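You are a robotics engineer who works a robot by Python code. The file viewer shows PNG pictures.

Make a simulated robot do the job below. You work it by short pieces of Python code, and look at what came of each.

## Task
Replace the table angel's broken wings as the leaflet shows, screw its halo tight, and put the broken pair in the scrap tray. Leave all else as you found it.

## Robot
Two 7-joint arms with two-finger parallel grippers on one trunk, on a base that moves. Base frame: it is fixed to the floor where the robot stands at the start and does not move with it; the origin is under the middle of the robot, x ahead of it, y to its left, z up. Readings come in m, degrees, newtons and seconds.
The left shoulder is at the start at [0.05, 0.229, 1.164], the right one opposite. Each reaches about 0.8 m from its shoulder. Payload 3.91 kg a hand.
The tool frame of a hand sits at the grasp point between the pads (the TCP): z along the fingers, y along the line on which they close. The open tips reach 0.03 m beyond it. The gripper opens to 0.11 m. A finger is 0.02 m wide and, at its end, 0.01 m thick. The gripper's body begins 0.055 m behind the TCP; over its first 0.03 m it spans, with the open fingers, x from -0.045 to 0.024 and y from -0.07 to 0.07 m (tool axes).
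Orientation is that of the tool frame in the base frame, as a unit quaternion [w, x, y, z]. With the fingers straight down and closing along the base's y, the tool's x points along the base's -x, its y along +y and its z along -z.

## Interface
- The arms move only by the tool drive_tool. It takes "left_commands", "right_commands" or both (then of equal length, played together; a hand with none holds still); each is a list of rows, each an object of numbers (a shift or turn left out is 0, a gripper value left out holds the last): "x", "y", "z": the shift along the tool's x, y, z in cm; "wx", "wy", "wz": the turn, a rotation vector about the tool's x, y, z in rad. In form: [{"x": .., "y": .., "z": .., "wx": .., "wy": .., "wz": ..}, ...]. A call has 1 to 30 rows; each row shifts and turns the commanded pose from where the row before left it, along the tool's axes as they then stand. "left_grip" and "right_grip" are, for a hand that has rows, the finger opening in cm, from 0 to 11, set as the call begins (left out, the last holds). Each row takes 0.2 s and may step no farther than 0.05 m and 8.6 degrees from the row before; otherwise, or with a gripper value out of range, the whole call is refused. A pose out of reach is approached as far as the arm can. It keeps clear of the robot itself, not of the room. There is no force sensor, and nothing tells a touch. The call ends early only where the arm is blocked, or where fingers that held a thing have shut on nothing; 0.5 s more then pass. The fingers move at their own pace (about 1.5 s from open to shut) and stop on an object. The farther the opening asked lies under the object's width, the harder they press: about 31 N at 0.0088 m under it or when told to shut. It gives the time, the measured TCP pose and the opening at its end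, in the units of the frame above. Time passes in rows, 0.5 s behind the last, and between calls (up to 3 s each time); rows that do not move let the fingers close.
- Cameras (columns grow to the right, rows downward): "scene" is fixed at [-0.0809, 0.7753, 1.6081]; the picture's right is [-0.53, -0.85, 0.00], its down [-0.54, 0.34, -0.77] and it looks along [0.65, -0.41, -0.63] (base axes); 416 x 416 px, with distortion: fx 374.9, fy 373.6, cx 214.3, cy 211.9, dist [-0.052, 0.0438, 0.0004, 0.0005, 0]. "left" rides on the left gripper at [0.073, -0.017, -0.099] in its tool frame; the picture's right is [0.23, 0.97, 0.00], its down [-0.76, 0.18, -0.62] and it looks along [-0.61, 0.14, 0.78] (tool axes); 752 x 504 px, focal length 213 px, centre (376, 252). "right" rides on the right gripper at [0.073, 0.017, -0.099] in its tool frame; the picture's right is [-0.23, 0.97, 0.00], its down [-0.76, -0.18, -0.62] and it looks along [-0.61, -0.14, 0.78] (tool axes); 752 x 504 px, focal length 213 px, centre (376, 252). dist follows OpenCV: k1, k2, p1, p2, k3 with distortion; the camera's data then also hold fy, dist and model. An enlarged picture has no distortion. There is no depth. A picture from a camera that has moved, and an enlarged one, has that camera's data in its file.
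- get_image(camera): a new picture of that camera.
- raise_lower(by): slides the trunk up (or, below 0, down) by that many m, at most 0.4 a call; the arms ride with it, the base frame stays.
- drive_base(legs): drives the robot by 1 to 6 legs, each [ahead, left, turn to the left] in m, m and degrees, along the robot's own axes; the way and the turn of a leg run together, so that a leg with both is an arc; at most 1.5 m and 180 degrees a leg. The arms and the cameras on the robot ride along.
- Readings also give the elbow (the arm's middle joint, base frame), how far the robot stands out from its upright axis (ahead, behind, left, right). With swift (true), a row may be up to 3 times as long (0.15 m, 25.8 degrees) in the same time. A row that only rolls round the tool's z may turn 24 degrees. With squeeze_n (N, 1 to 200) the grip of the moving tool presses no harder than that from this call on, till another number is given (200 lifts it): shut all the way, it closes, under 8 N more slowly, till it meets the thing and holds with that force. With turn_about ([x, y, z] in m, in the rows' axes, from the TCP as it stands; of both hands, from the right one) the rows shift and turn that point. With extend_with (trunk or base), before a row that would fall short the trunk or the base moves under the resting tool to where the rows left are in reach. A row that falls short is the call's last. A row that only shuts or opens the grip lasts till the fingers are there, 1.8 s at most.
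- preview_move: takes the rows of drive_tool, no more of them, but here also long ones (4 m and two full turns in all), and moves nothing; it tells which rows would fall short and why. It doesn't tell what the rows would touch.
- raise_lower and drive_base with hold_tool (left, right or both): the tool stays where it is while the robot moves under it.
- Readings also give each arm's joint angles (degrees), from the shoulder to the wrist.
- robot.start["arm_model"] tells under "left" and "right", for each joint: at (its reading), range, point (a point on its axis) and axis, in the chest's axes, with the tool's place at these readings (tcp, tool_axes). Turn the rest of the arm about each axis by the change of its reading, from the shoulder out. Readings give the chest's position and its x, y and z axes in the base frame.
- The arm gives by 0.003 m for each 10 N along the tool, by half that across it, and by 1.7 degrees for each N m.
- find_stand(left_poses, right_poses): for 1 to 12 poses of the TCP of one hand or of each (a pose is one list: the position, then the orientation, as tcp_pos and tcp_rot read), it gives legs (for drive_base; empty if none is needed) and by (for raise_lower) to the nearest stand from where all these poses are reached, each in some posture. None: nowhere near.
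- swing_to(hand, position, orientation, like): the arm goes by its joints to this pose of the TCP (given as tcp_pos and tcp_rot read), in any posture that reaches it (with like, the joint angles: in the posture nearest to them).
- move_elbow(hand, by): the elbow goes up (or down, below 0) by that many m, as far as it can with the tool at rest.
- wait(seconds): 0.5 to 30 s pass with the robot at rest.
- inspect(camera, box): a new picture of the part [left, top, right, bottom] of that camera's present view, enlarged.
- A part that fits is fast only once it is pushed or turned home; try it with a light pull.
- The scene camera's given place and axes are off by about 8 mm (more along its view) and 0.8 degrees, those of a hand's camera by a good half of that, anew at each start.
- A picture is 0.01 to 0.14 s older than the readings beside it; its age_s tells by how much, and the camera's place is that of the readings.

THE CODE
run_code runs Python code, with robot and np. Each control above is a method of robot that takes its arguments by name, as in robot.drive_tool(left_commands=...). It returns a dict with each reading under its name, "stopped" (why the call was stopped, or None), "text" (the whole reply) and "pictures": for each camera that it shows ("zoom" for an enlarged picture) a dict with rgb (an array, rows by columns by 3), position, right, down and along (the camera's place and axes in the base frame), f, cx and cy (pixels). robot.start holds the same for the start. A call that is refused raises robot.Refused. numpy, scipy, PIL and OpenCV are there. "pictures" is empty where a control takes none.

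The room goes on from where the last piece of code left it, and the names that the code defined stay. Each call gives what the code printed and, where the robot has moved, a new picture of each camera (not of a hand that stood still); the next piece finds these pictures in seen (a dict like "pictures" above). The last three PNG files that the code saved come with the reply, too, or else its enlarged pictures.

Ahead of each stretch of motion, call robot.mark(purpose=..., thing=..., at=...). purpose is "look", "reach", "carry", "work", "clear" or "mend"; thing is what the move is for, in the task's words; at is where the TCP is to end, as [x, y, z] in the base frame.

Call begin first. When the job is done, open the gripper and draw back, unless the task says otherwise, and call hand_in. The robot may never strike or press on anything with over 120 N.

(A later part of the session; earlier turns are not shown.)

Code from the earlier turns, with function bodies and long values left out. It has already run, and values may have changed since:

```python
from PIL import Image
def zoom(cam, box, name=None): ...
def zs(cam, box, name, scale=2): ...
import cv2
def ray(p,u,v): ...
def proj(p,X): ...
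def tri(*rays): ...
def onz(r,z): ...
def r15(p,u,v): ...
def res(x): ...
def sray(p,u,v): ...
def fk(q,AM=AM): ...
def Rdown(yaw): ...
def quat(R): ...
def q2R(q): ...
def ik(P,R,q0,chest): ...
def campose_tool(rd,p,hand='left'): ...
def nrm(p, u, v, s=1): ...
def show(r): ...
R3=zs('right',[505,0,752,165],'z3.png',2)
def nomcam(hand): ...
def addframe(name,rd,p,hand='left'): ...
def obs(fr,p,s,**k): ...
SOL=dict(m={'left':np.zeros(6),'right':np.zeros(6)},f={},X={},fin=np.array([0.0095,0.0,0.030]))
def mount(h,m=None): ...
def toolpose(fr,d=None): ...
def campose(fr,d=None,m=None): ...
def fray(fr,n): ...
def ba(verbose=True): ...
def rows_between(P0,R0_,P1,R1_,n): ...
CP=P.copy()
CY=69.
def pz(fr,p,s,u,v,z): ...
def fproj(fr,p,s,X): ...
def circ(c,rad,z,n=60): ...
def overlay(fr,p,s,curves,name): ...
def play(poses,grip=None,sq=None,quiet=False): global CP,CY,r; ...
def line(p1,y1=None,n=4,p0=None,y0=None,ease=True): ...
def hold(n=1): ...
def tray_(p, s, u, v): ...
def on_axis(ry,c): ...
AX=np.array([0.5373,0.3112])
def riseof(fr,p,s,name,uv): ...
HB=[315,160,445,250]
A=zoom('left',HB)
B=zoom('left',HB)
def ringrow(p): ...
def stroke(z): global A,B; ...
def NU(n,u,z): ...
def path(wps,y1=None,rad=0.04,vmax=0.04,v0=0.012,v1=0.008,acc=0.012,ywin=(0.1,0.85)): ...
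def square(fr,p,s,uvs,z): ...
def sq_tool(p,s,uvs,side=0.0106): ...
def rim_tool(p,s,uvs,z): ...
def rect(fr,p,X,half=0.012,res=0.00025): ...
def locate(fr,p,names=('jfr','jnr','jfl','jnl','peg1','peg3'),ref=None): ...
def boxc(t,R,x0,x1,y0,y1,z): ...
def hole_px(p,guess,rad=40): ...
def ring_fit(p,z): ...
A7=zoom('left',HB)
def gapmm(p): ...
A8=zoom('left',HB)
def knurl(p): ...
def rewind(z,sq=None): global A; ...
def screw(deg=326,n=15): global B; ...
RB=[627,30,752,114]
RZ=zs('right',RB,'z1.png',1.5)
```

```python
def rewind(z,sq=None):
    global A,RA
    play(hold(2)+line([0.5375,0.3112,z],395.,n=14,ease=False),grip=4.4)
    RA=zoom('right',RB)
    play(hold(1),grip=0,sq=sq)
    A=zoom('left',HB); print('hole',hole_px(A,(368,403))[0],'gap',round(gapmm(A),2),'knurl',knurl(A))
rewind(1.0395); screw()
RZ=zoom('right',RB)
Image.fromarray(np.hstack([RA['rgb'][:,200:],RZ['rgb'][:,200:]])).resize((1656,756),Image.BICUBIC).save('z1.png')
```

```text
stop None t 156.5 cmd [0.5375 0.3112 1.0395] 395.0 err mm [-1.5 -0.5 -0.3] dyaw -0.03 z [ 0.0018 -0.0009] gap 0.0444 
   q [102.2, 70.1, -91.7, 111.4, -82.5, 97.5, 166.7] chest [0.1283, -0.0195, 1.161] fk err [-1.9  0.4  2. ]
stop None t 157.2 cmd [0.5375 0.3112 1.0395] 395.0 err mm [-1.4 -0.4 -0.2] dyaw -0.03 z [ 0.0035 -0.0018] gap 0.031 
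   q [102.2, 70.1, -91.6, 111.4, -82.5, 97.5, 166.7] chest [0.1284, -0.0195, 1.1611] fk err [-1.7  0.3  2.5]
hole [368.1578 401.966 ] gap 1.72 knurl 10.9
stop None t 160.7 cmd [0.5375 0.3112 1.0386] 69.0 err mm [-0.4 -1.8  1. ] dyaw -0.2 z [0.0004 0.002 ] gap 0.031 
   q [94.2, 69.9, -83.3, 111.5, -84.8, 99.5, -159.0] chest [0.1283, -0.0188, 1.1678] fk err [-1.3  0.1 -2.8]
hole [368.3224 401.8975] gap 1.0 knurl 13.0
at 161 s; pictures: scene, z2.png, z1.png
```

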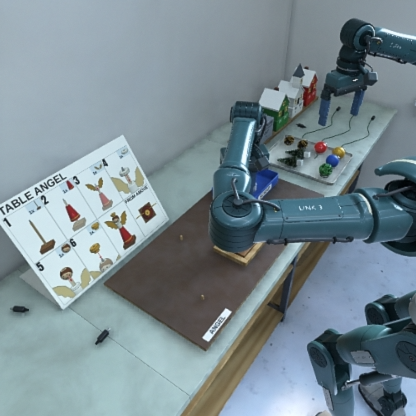

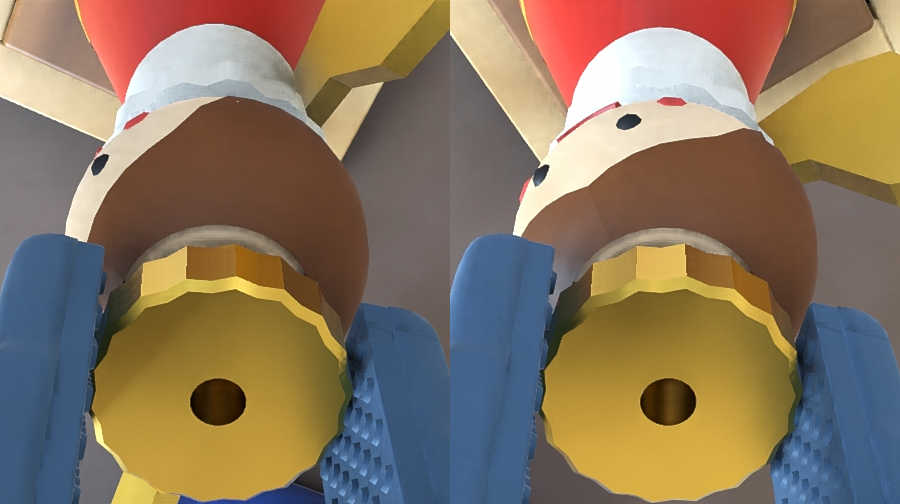

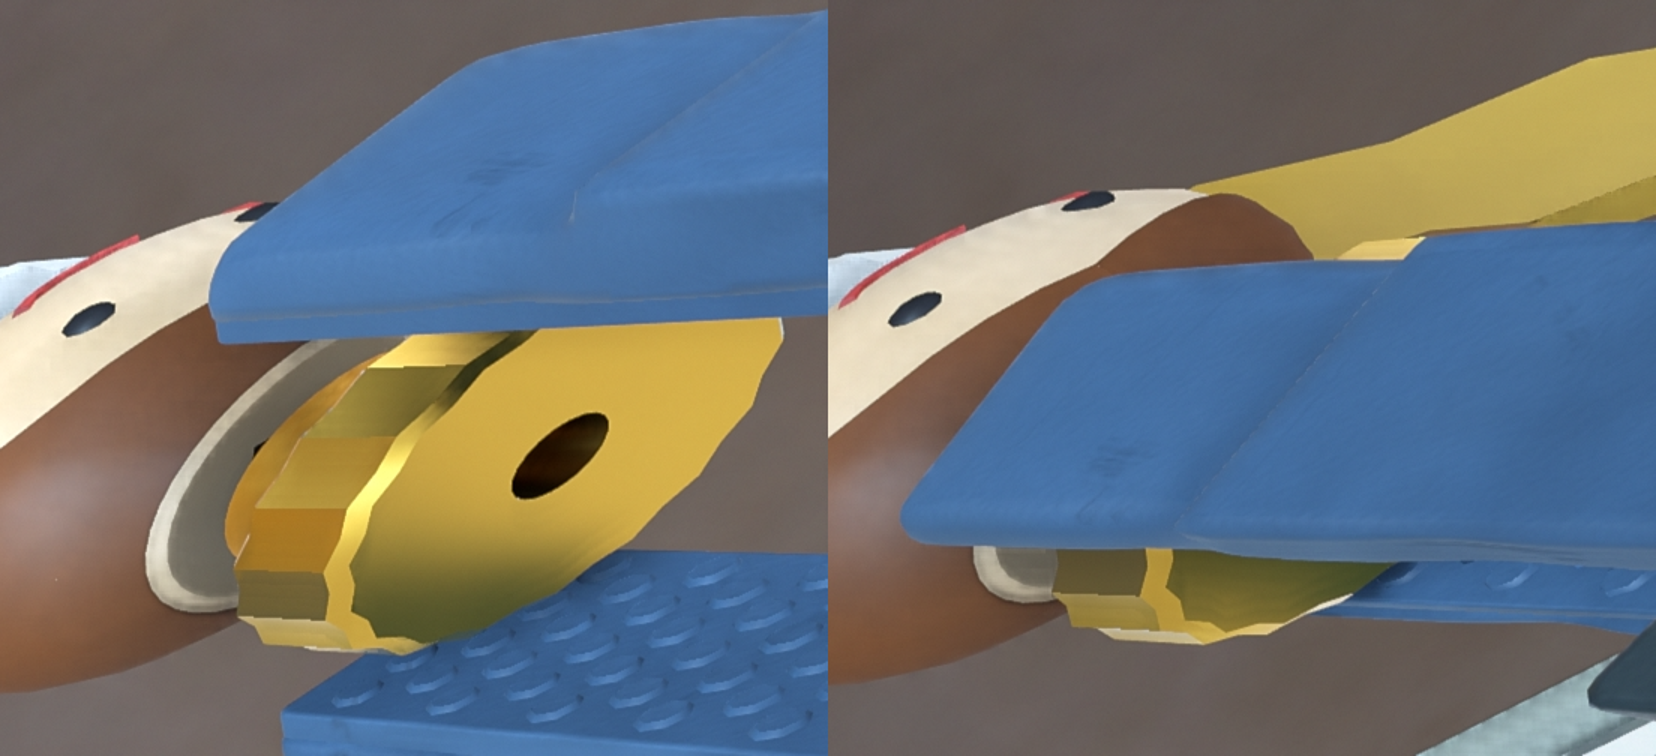

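```python
rewind(1.0388,sq=16); screw()
RZ=zoom('right',RB)
Image.fromarray(np.hstack([RA['rgb'][:,200:],RZ['rgb'][:,200:]])).resize((1656,756),Image.BICUBIC).save('z1.png')
```

```text
stop None t 164.6 cmd [0.5375 0.3112 1.0388] 395.0 err mm [-1.3  0.2 -0.8] dyaw -0.03 z [0.0009 0.0018] gap 0.0438 
   q [100.5, 70.1, -90.5, 111.5, -83.3, 97.4, 166.9] chest [0.1289, -0.0188, 1.1639] fk err [-1.3  0.4 -1.6]
stop None t 165.5 cmd [0.5375 0.3112 1.0388] 395.0 err mm [-0.7 -1.2 -0.3] dyaw -0.03 z [0. 0.] gap 0.0311 
   q [100.5, 70.1, -90.4, 111.4, -83.2, 97.5, 166.8] chest [0.129, -0.0187, 1.1638] fk err [-1.3  0.6 -1. ]
hole [367.8952 410.1767] gap 1.34 knurl 2.3
stop None t 169.0 cmd [0.5375 0.3112 1.0379] 69.0 err mm [-2.1 -0.6 -0.4] dyaw 0.02 z [0. 0.] gap 0.031 
   q [94.8, 70.0, -83.9, 111.4, -84.5, 99.4, -159.1] chest [0.129, -0.0187, 1.1638] fk err [-1.5  0.7 -1.4]
hole [368.086  410.1628] gap 0.66 knurl 19.4
at 169 s; pictures: scene, z2.png, z1.png
```

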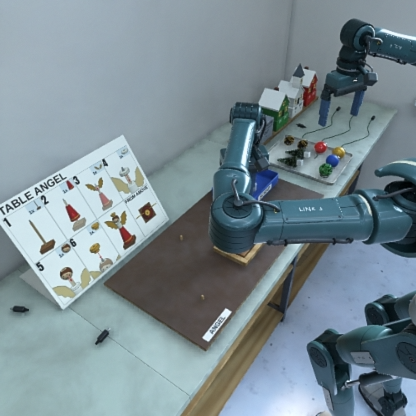

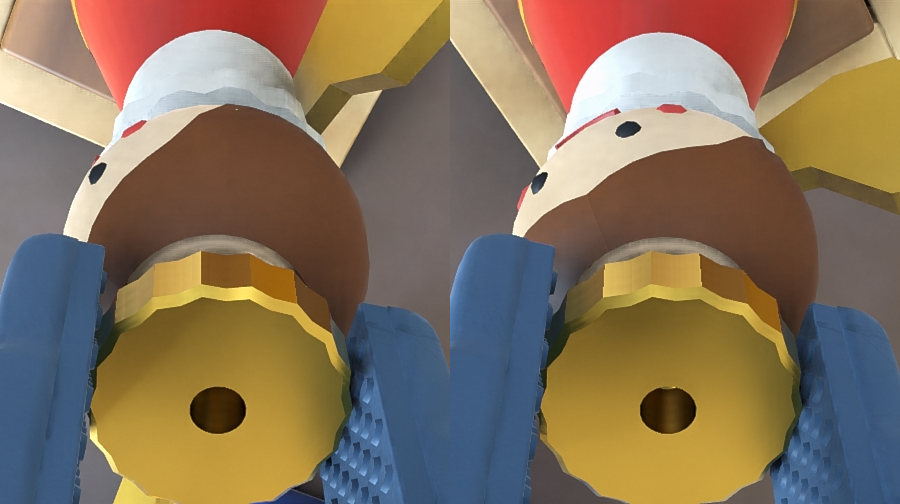

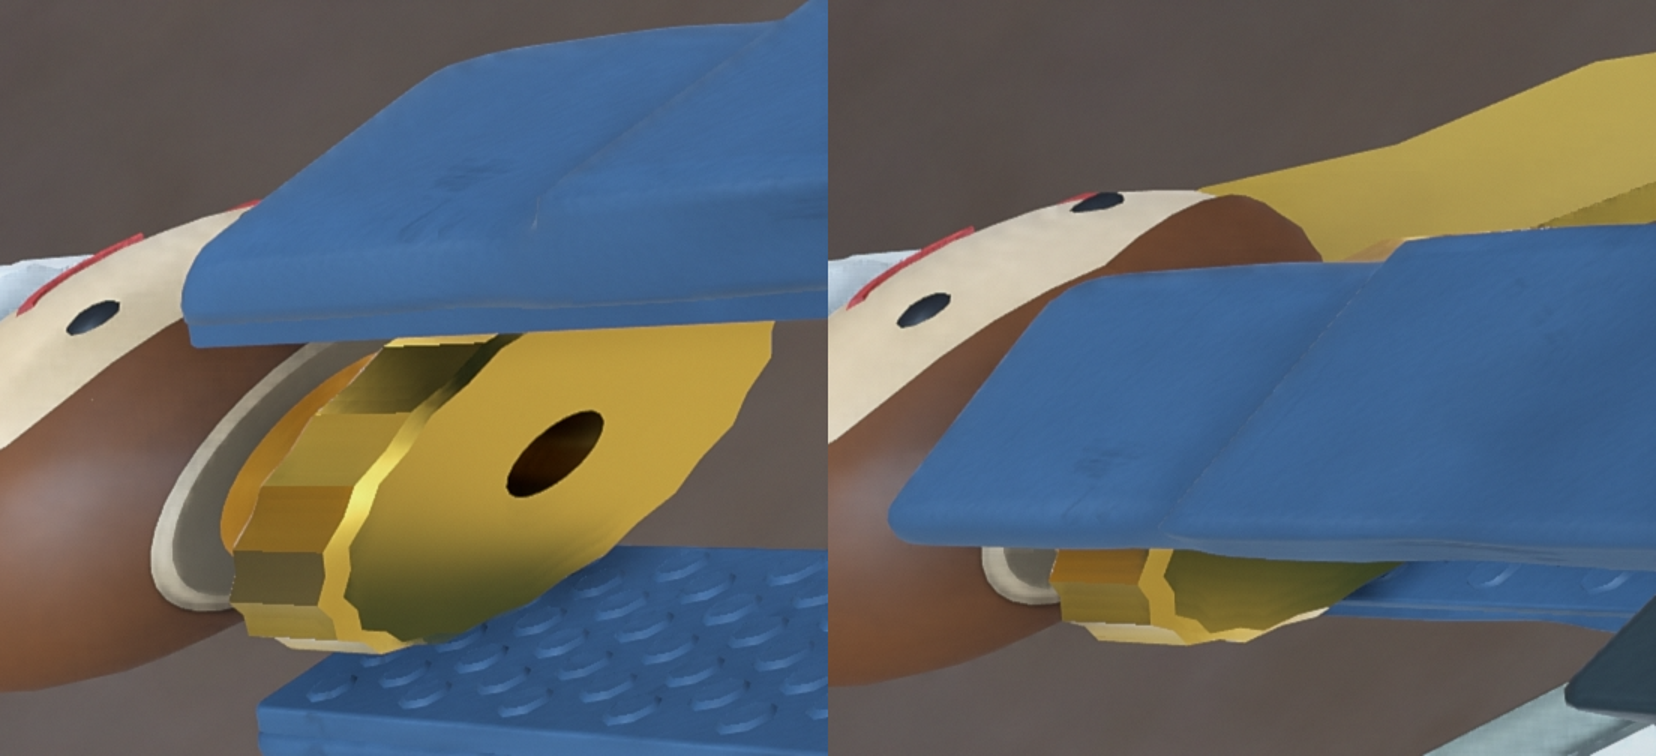

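```python
def rewind(z,sq=None):
    global A,RA
    play(hold(2)+line([0.5380,0.3113,z],395.,n=14,ease=False),grip=4.4)
    RA=zoom('right',RB)
    play(hold(1),grip=0,sq=sq)
    A=zoom('left',HB); print('hole',hole_px(A,(368,403))[0],'gap',round(gapmm(A),2))
rewind(1.0387,sq=20); screw(160,8)
RZ=zoom('right',RB)
Image.fromarray(np.hstack([RA['rgb'][:,200:],RZ['rgb'][:,200:]])).resize((1656,756),Image.BICUBIC).save('z1.png')
```

```text
stop None t 172.9 cmd [0.538  0.3113 1.0387] 395.0 err mm [-1.9 -0.6 -2.2] dyaw 0.23 z [0.0036 0.0026] gap 0.0437 
   q [100.5, 69.9, -90.3, 111.3, -83.3, 97.6, 167.1] chest [0.1292, -0.0197, 1.1622] fk err [-0.9  0.1 -0.3]
stop None t 173.8 cmd [0.538  0.3113 1.0387] 395.0 err mm [-1.8 -0.4 -2.2] dyaw -0.18 z [0.0036 0.0026] gap 0.0308 
   q [100.5, 69.9, -90.3, 111.3, -83.3, 97.5, 166.8] chest [0.1291, -0.0197, 1.1622] fk err [-0.7 -0.2 -0.3]
hole [369.2298 402.0679] gap 0.39
stop None t 175.8 cmd [0.538  0.3113 1.0383] 235.0 err mm [-0.3  0.1 -1. ] dyaw 0.2 z [-0.0006 -0.0019] gap 0.0308 
   q [96.4, 69.9, -86.1, 111.2, -84.3, 98.5, 6.9] chest [0.1281, -0.0203, 1.1648] fk err [-0.5  0.4 -3.3]
hole [366.3718 411.7917] gap 0.59 knurl 16.7
at 176 s; pictures: scene, left, z2.png, z1.png
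```

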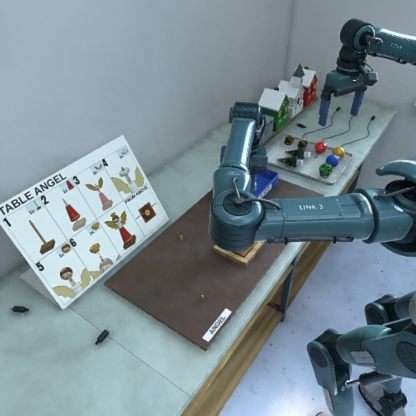

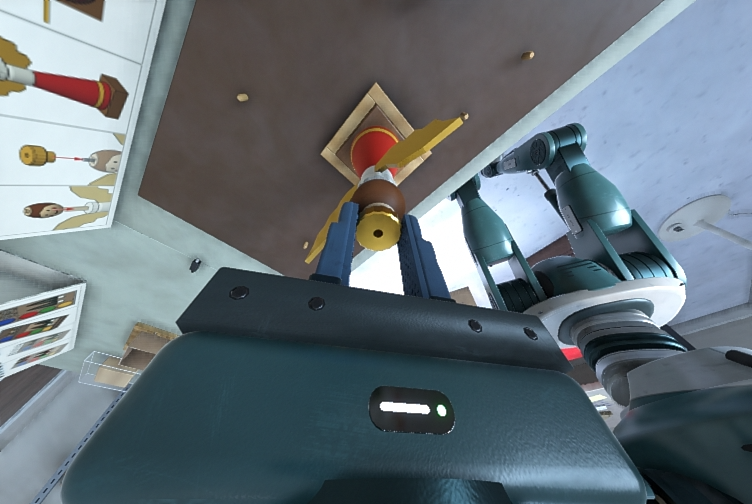

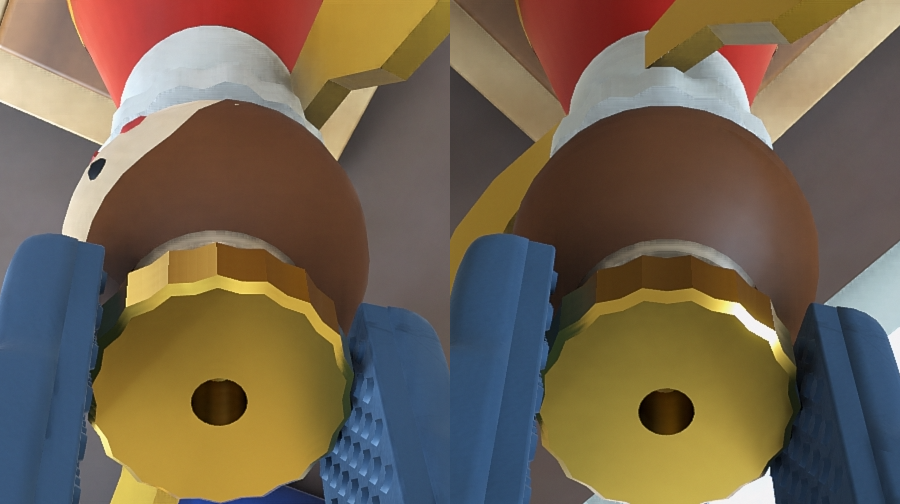

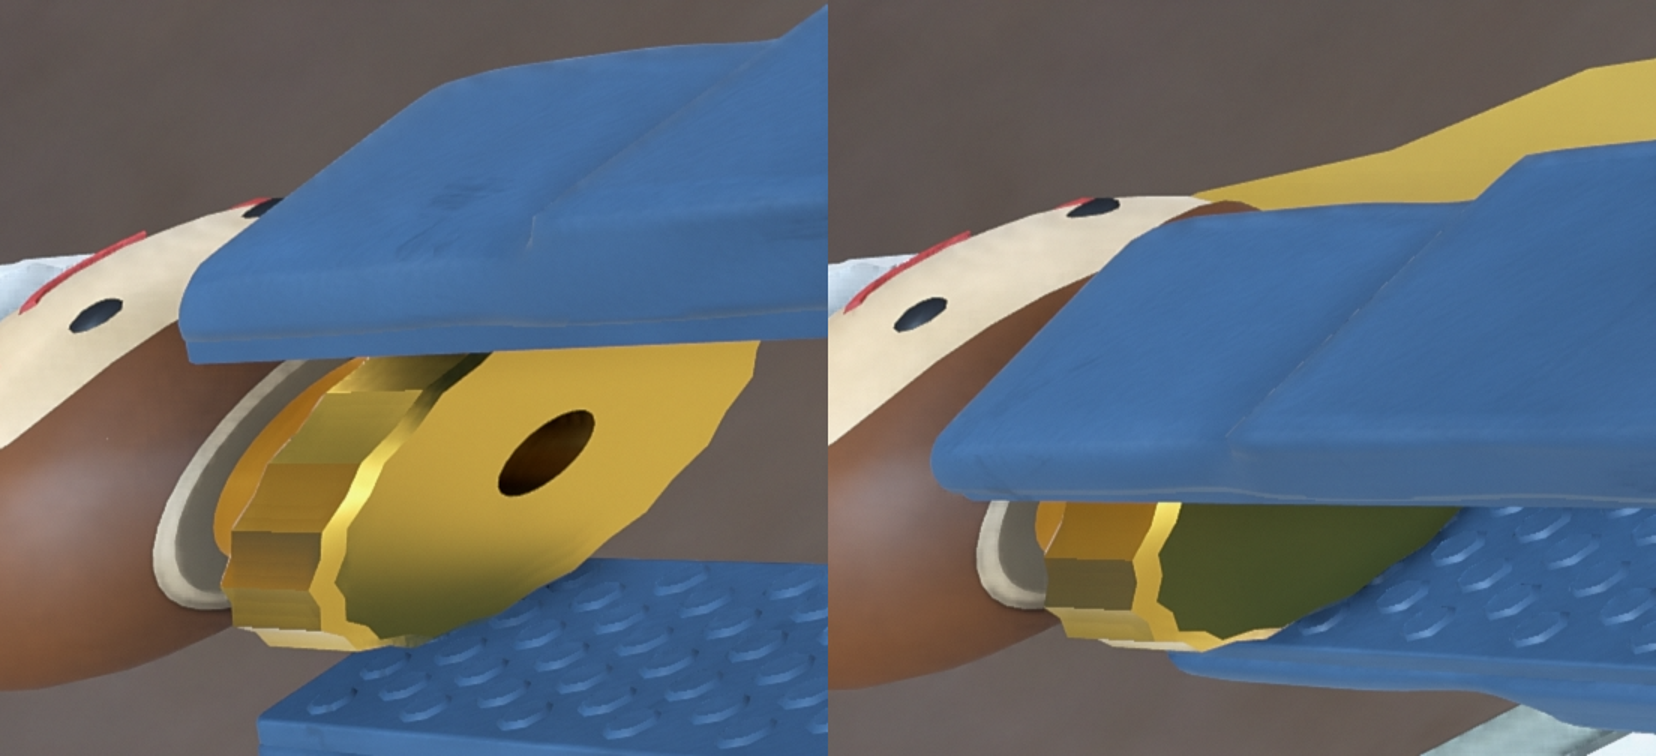

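```python
R_before=RZ
play(hold(1)+line(CP,CY-28,n=4,ease=False),grip=0,sq=200)
RZ=zoom('right',RB); B2=zoom('left',HB)
Image.fromarray(np.hstack([R_before['rgb'][:,200:],RZ['rgb'][:,200:]])).resize((1656,756),Image.BICUBIC).save('z1.png')
Image.fromarray(np.hstack([B['rgb'][:,150:600],B2['rgb'][:,150:600]])).save('z2.png')
```

```text
stop None t 177.2 cmd [0.538  0.3113 1.0383] 207.0 err mm [-0.4 -1.1  0. ] dyaw 0.74 z [ 0. -0.] gap 0.0307 
   q [95.0, 69.9, -84.4, 111.4, -84.7, 98.9, -20.2] chest [0.128, -0.0204, 1.1648] fk err [-0.6 -0.2 -3.2]
at 177 s; pictures: scene, left, z1.png, z2.png
```

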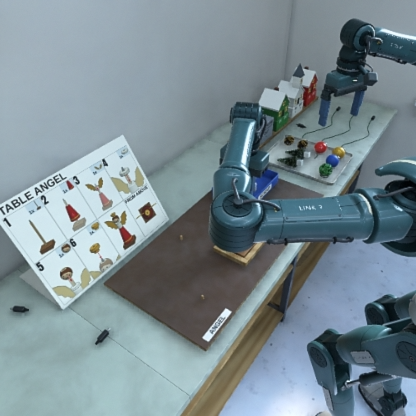

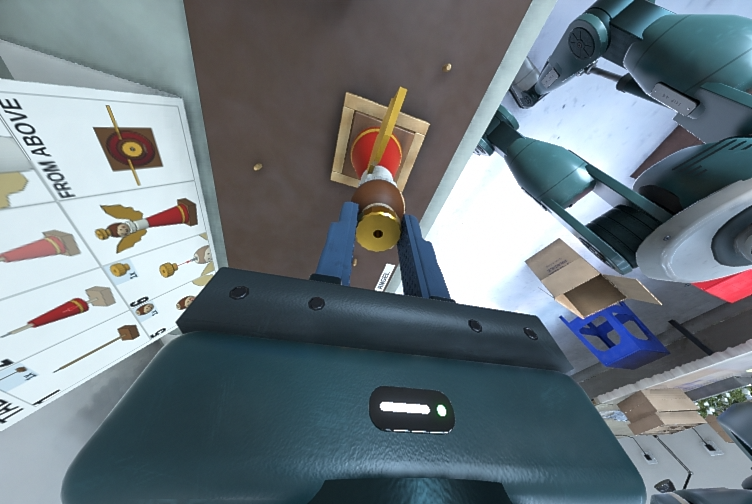

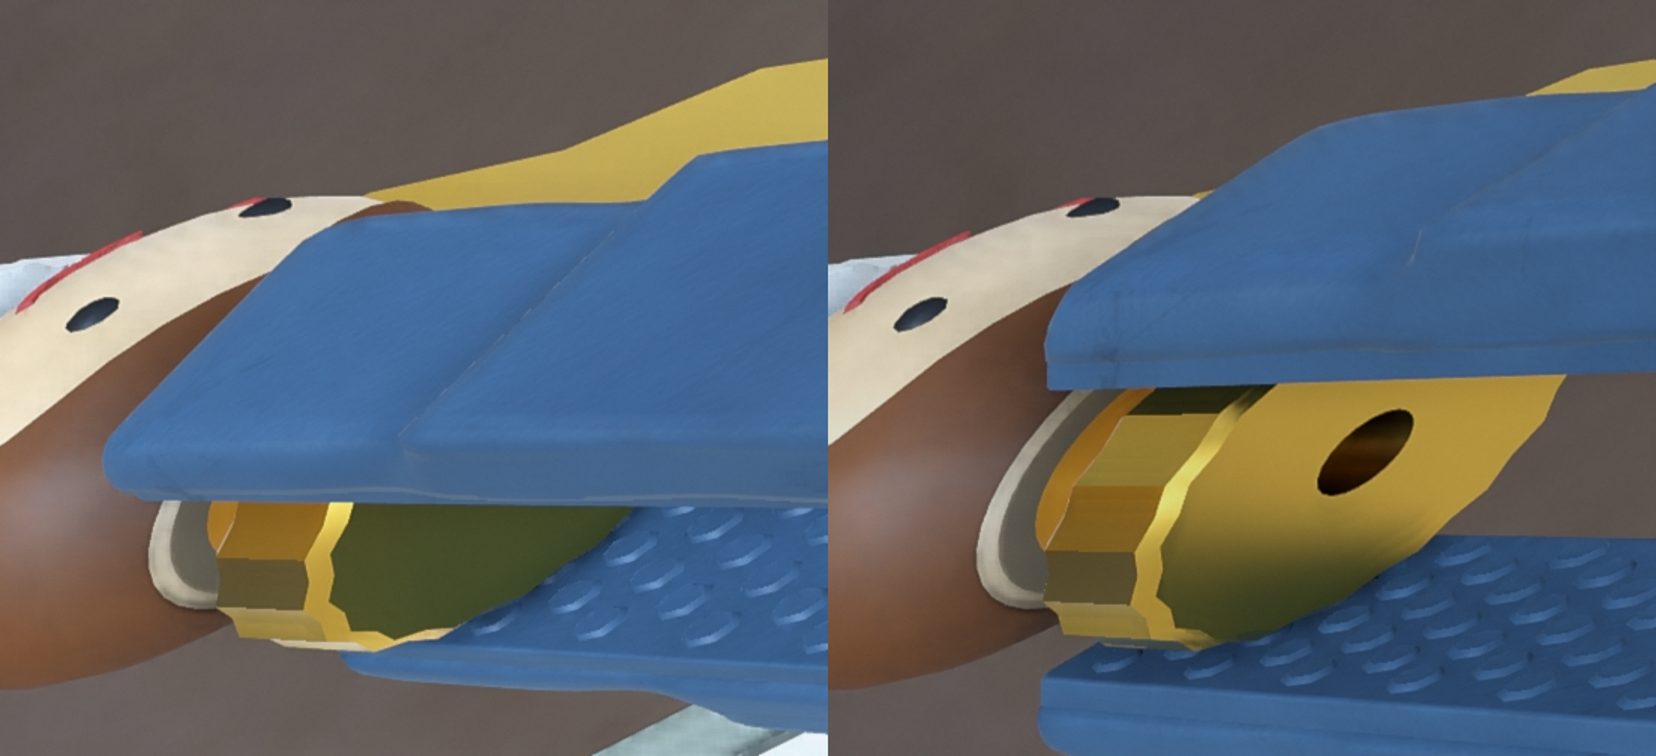

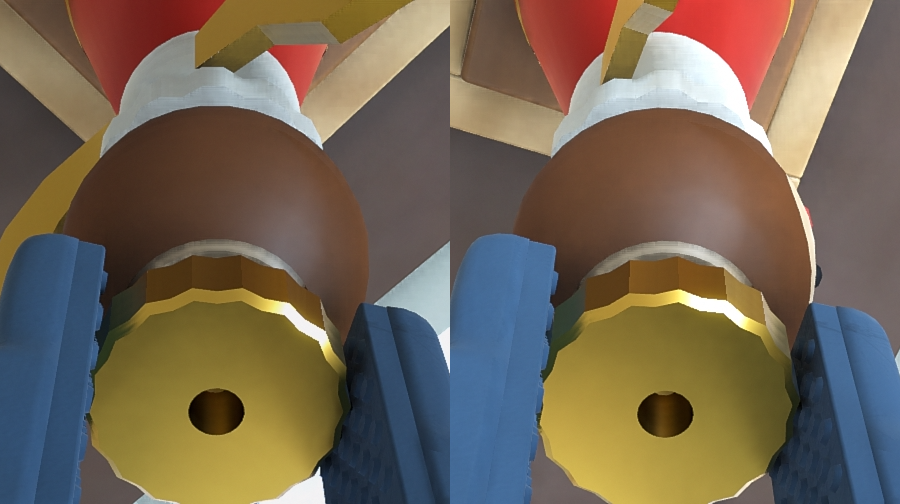

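```python
END=np.array([0.43,0.25,1.11])
pts=[CP,np.r_[CP[:2],1.105],END]
pv=robot.preview_move(left_commands=sum([rows_between(a,Rdown(CY),b,Rdown(CY),1) for a,b in zip(pts,pts[1:])],[]))['text']; print(pv)
assert 'every row' in pv
robot.mark(purpose='clear',thing='halo',at=list(END))
play(hold(2)+path(pts[1:],rad=[0.035],v0=0.012,v1=0.012),grip=11)
F1=zs('right',[500,0,752,168],'z1.png',1.5)
F2=zs('right',[390,150,560,270],'z2.png',1)
F3=zs('scene',[190,150,300,275],'z3.png',2)
```

```text
every row is in reach
stop None t 180.4 cmd [0.43 0.25 1.11] 207.0 err mm [-2.4 -2.8 -1. ] dyaw 0.23 z [0.0027 0.0007] gap 0.1098 
   q [109.1, 71.4, -79.0, 131.6, -65.5, 107.1, 1.6] chest [0.1283, -0.0196, 1.1604] fk err [-2.  -1.   1.8]
at 180 s; pictures: scene, left, z1.png, z2.png, z3.png
```

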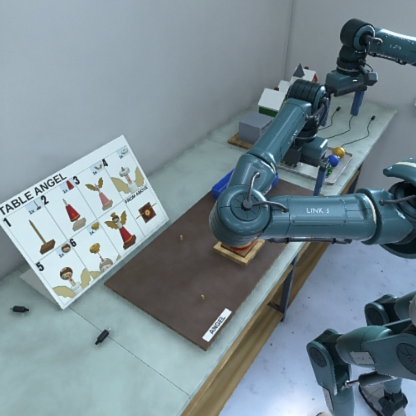

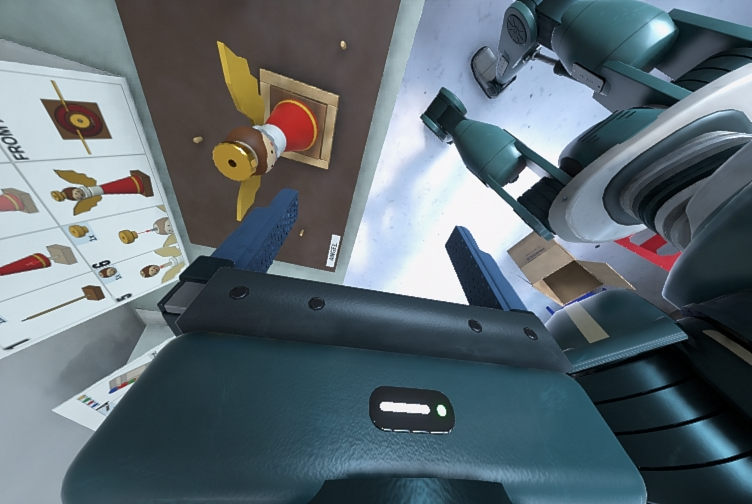

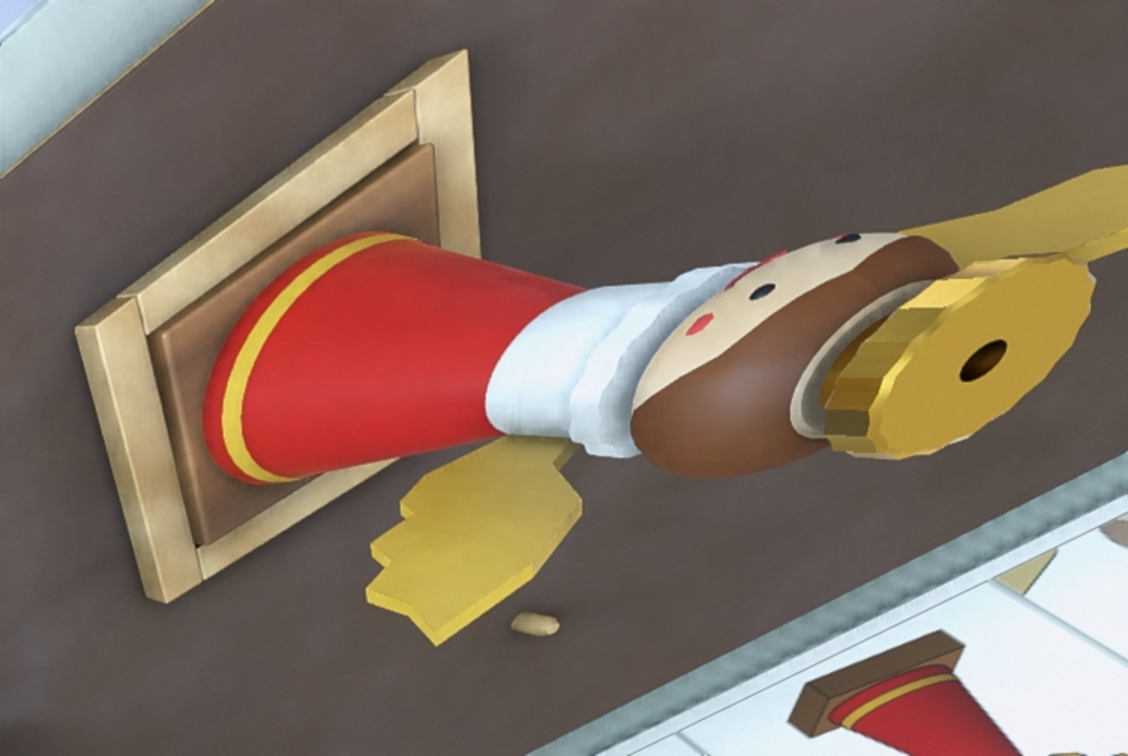

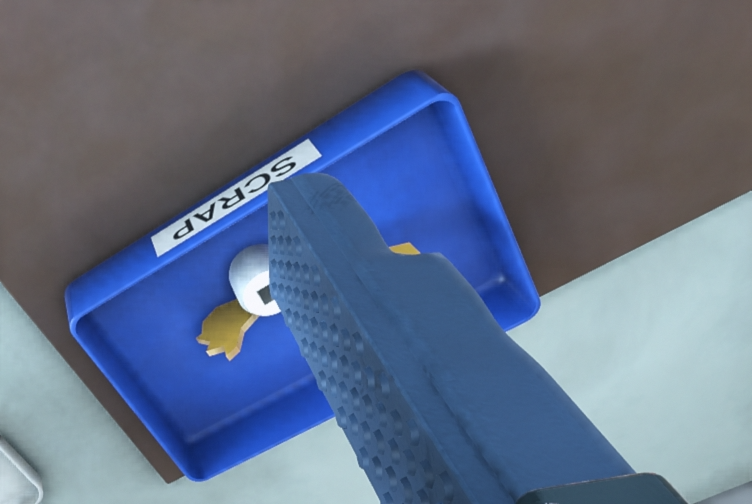

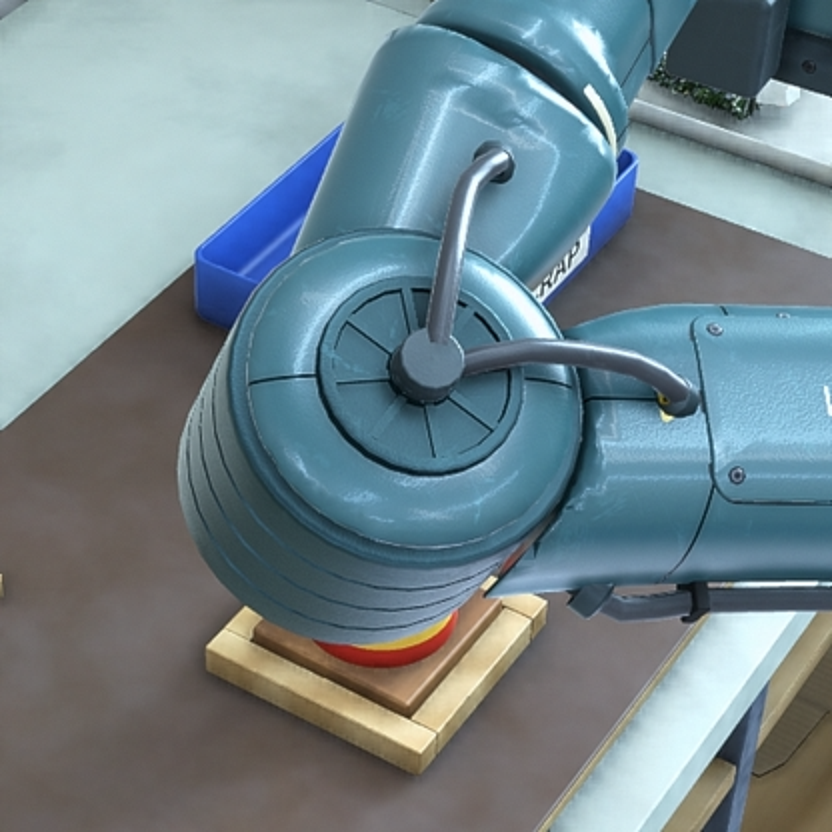

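```python
F4=zs('left',[30,30,350,230],'z1.png',1.5)
a=(nrm(R3,1308,492,2)-nrm(R3,1007,398,2))[0]; b=(nrm(F1,983.5,360,1.5)-nrm(F1,762,292,1.5))[0]
print('halo above eye, change from start (mm):',(b-a)*RZ['f']*1.5/12.9)
```

```text
halo above eye, change from start (mm): 0.03304378882375433
at 180 s; pictures: z1.png
```

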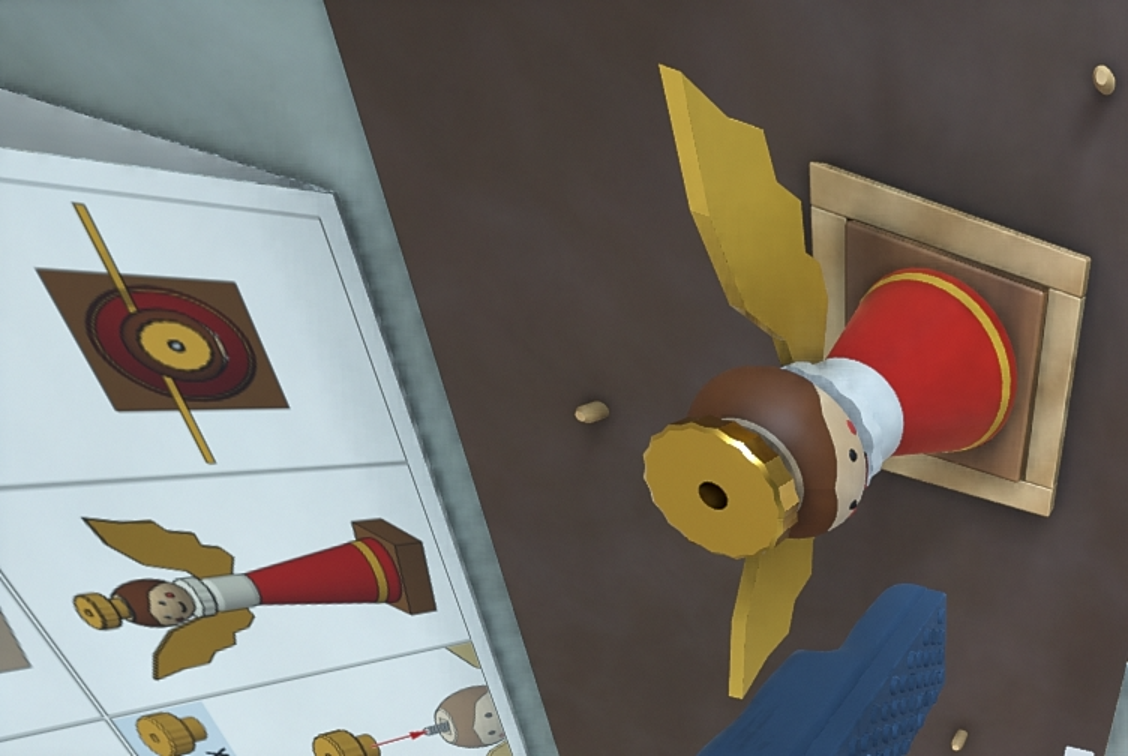

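Request:
hand_in()

```text
Handed in.
```

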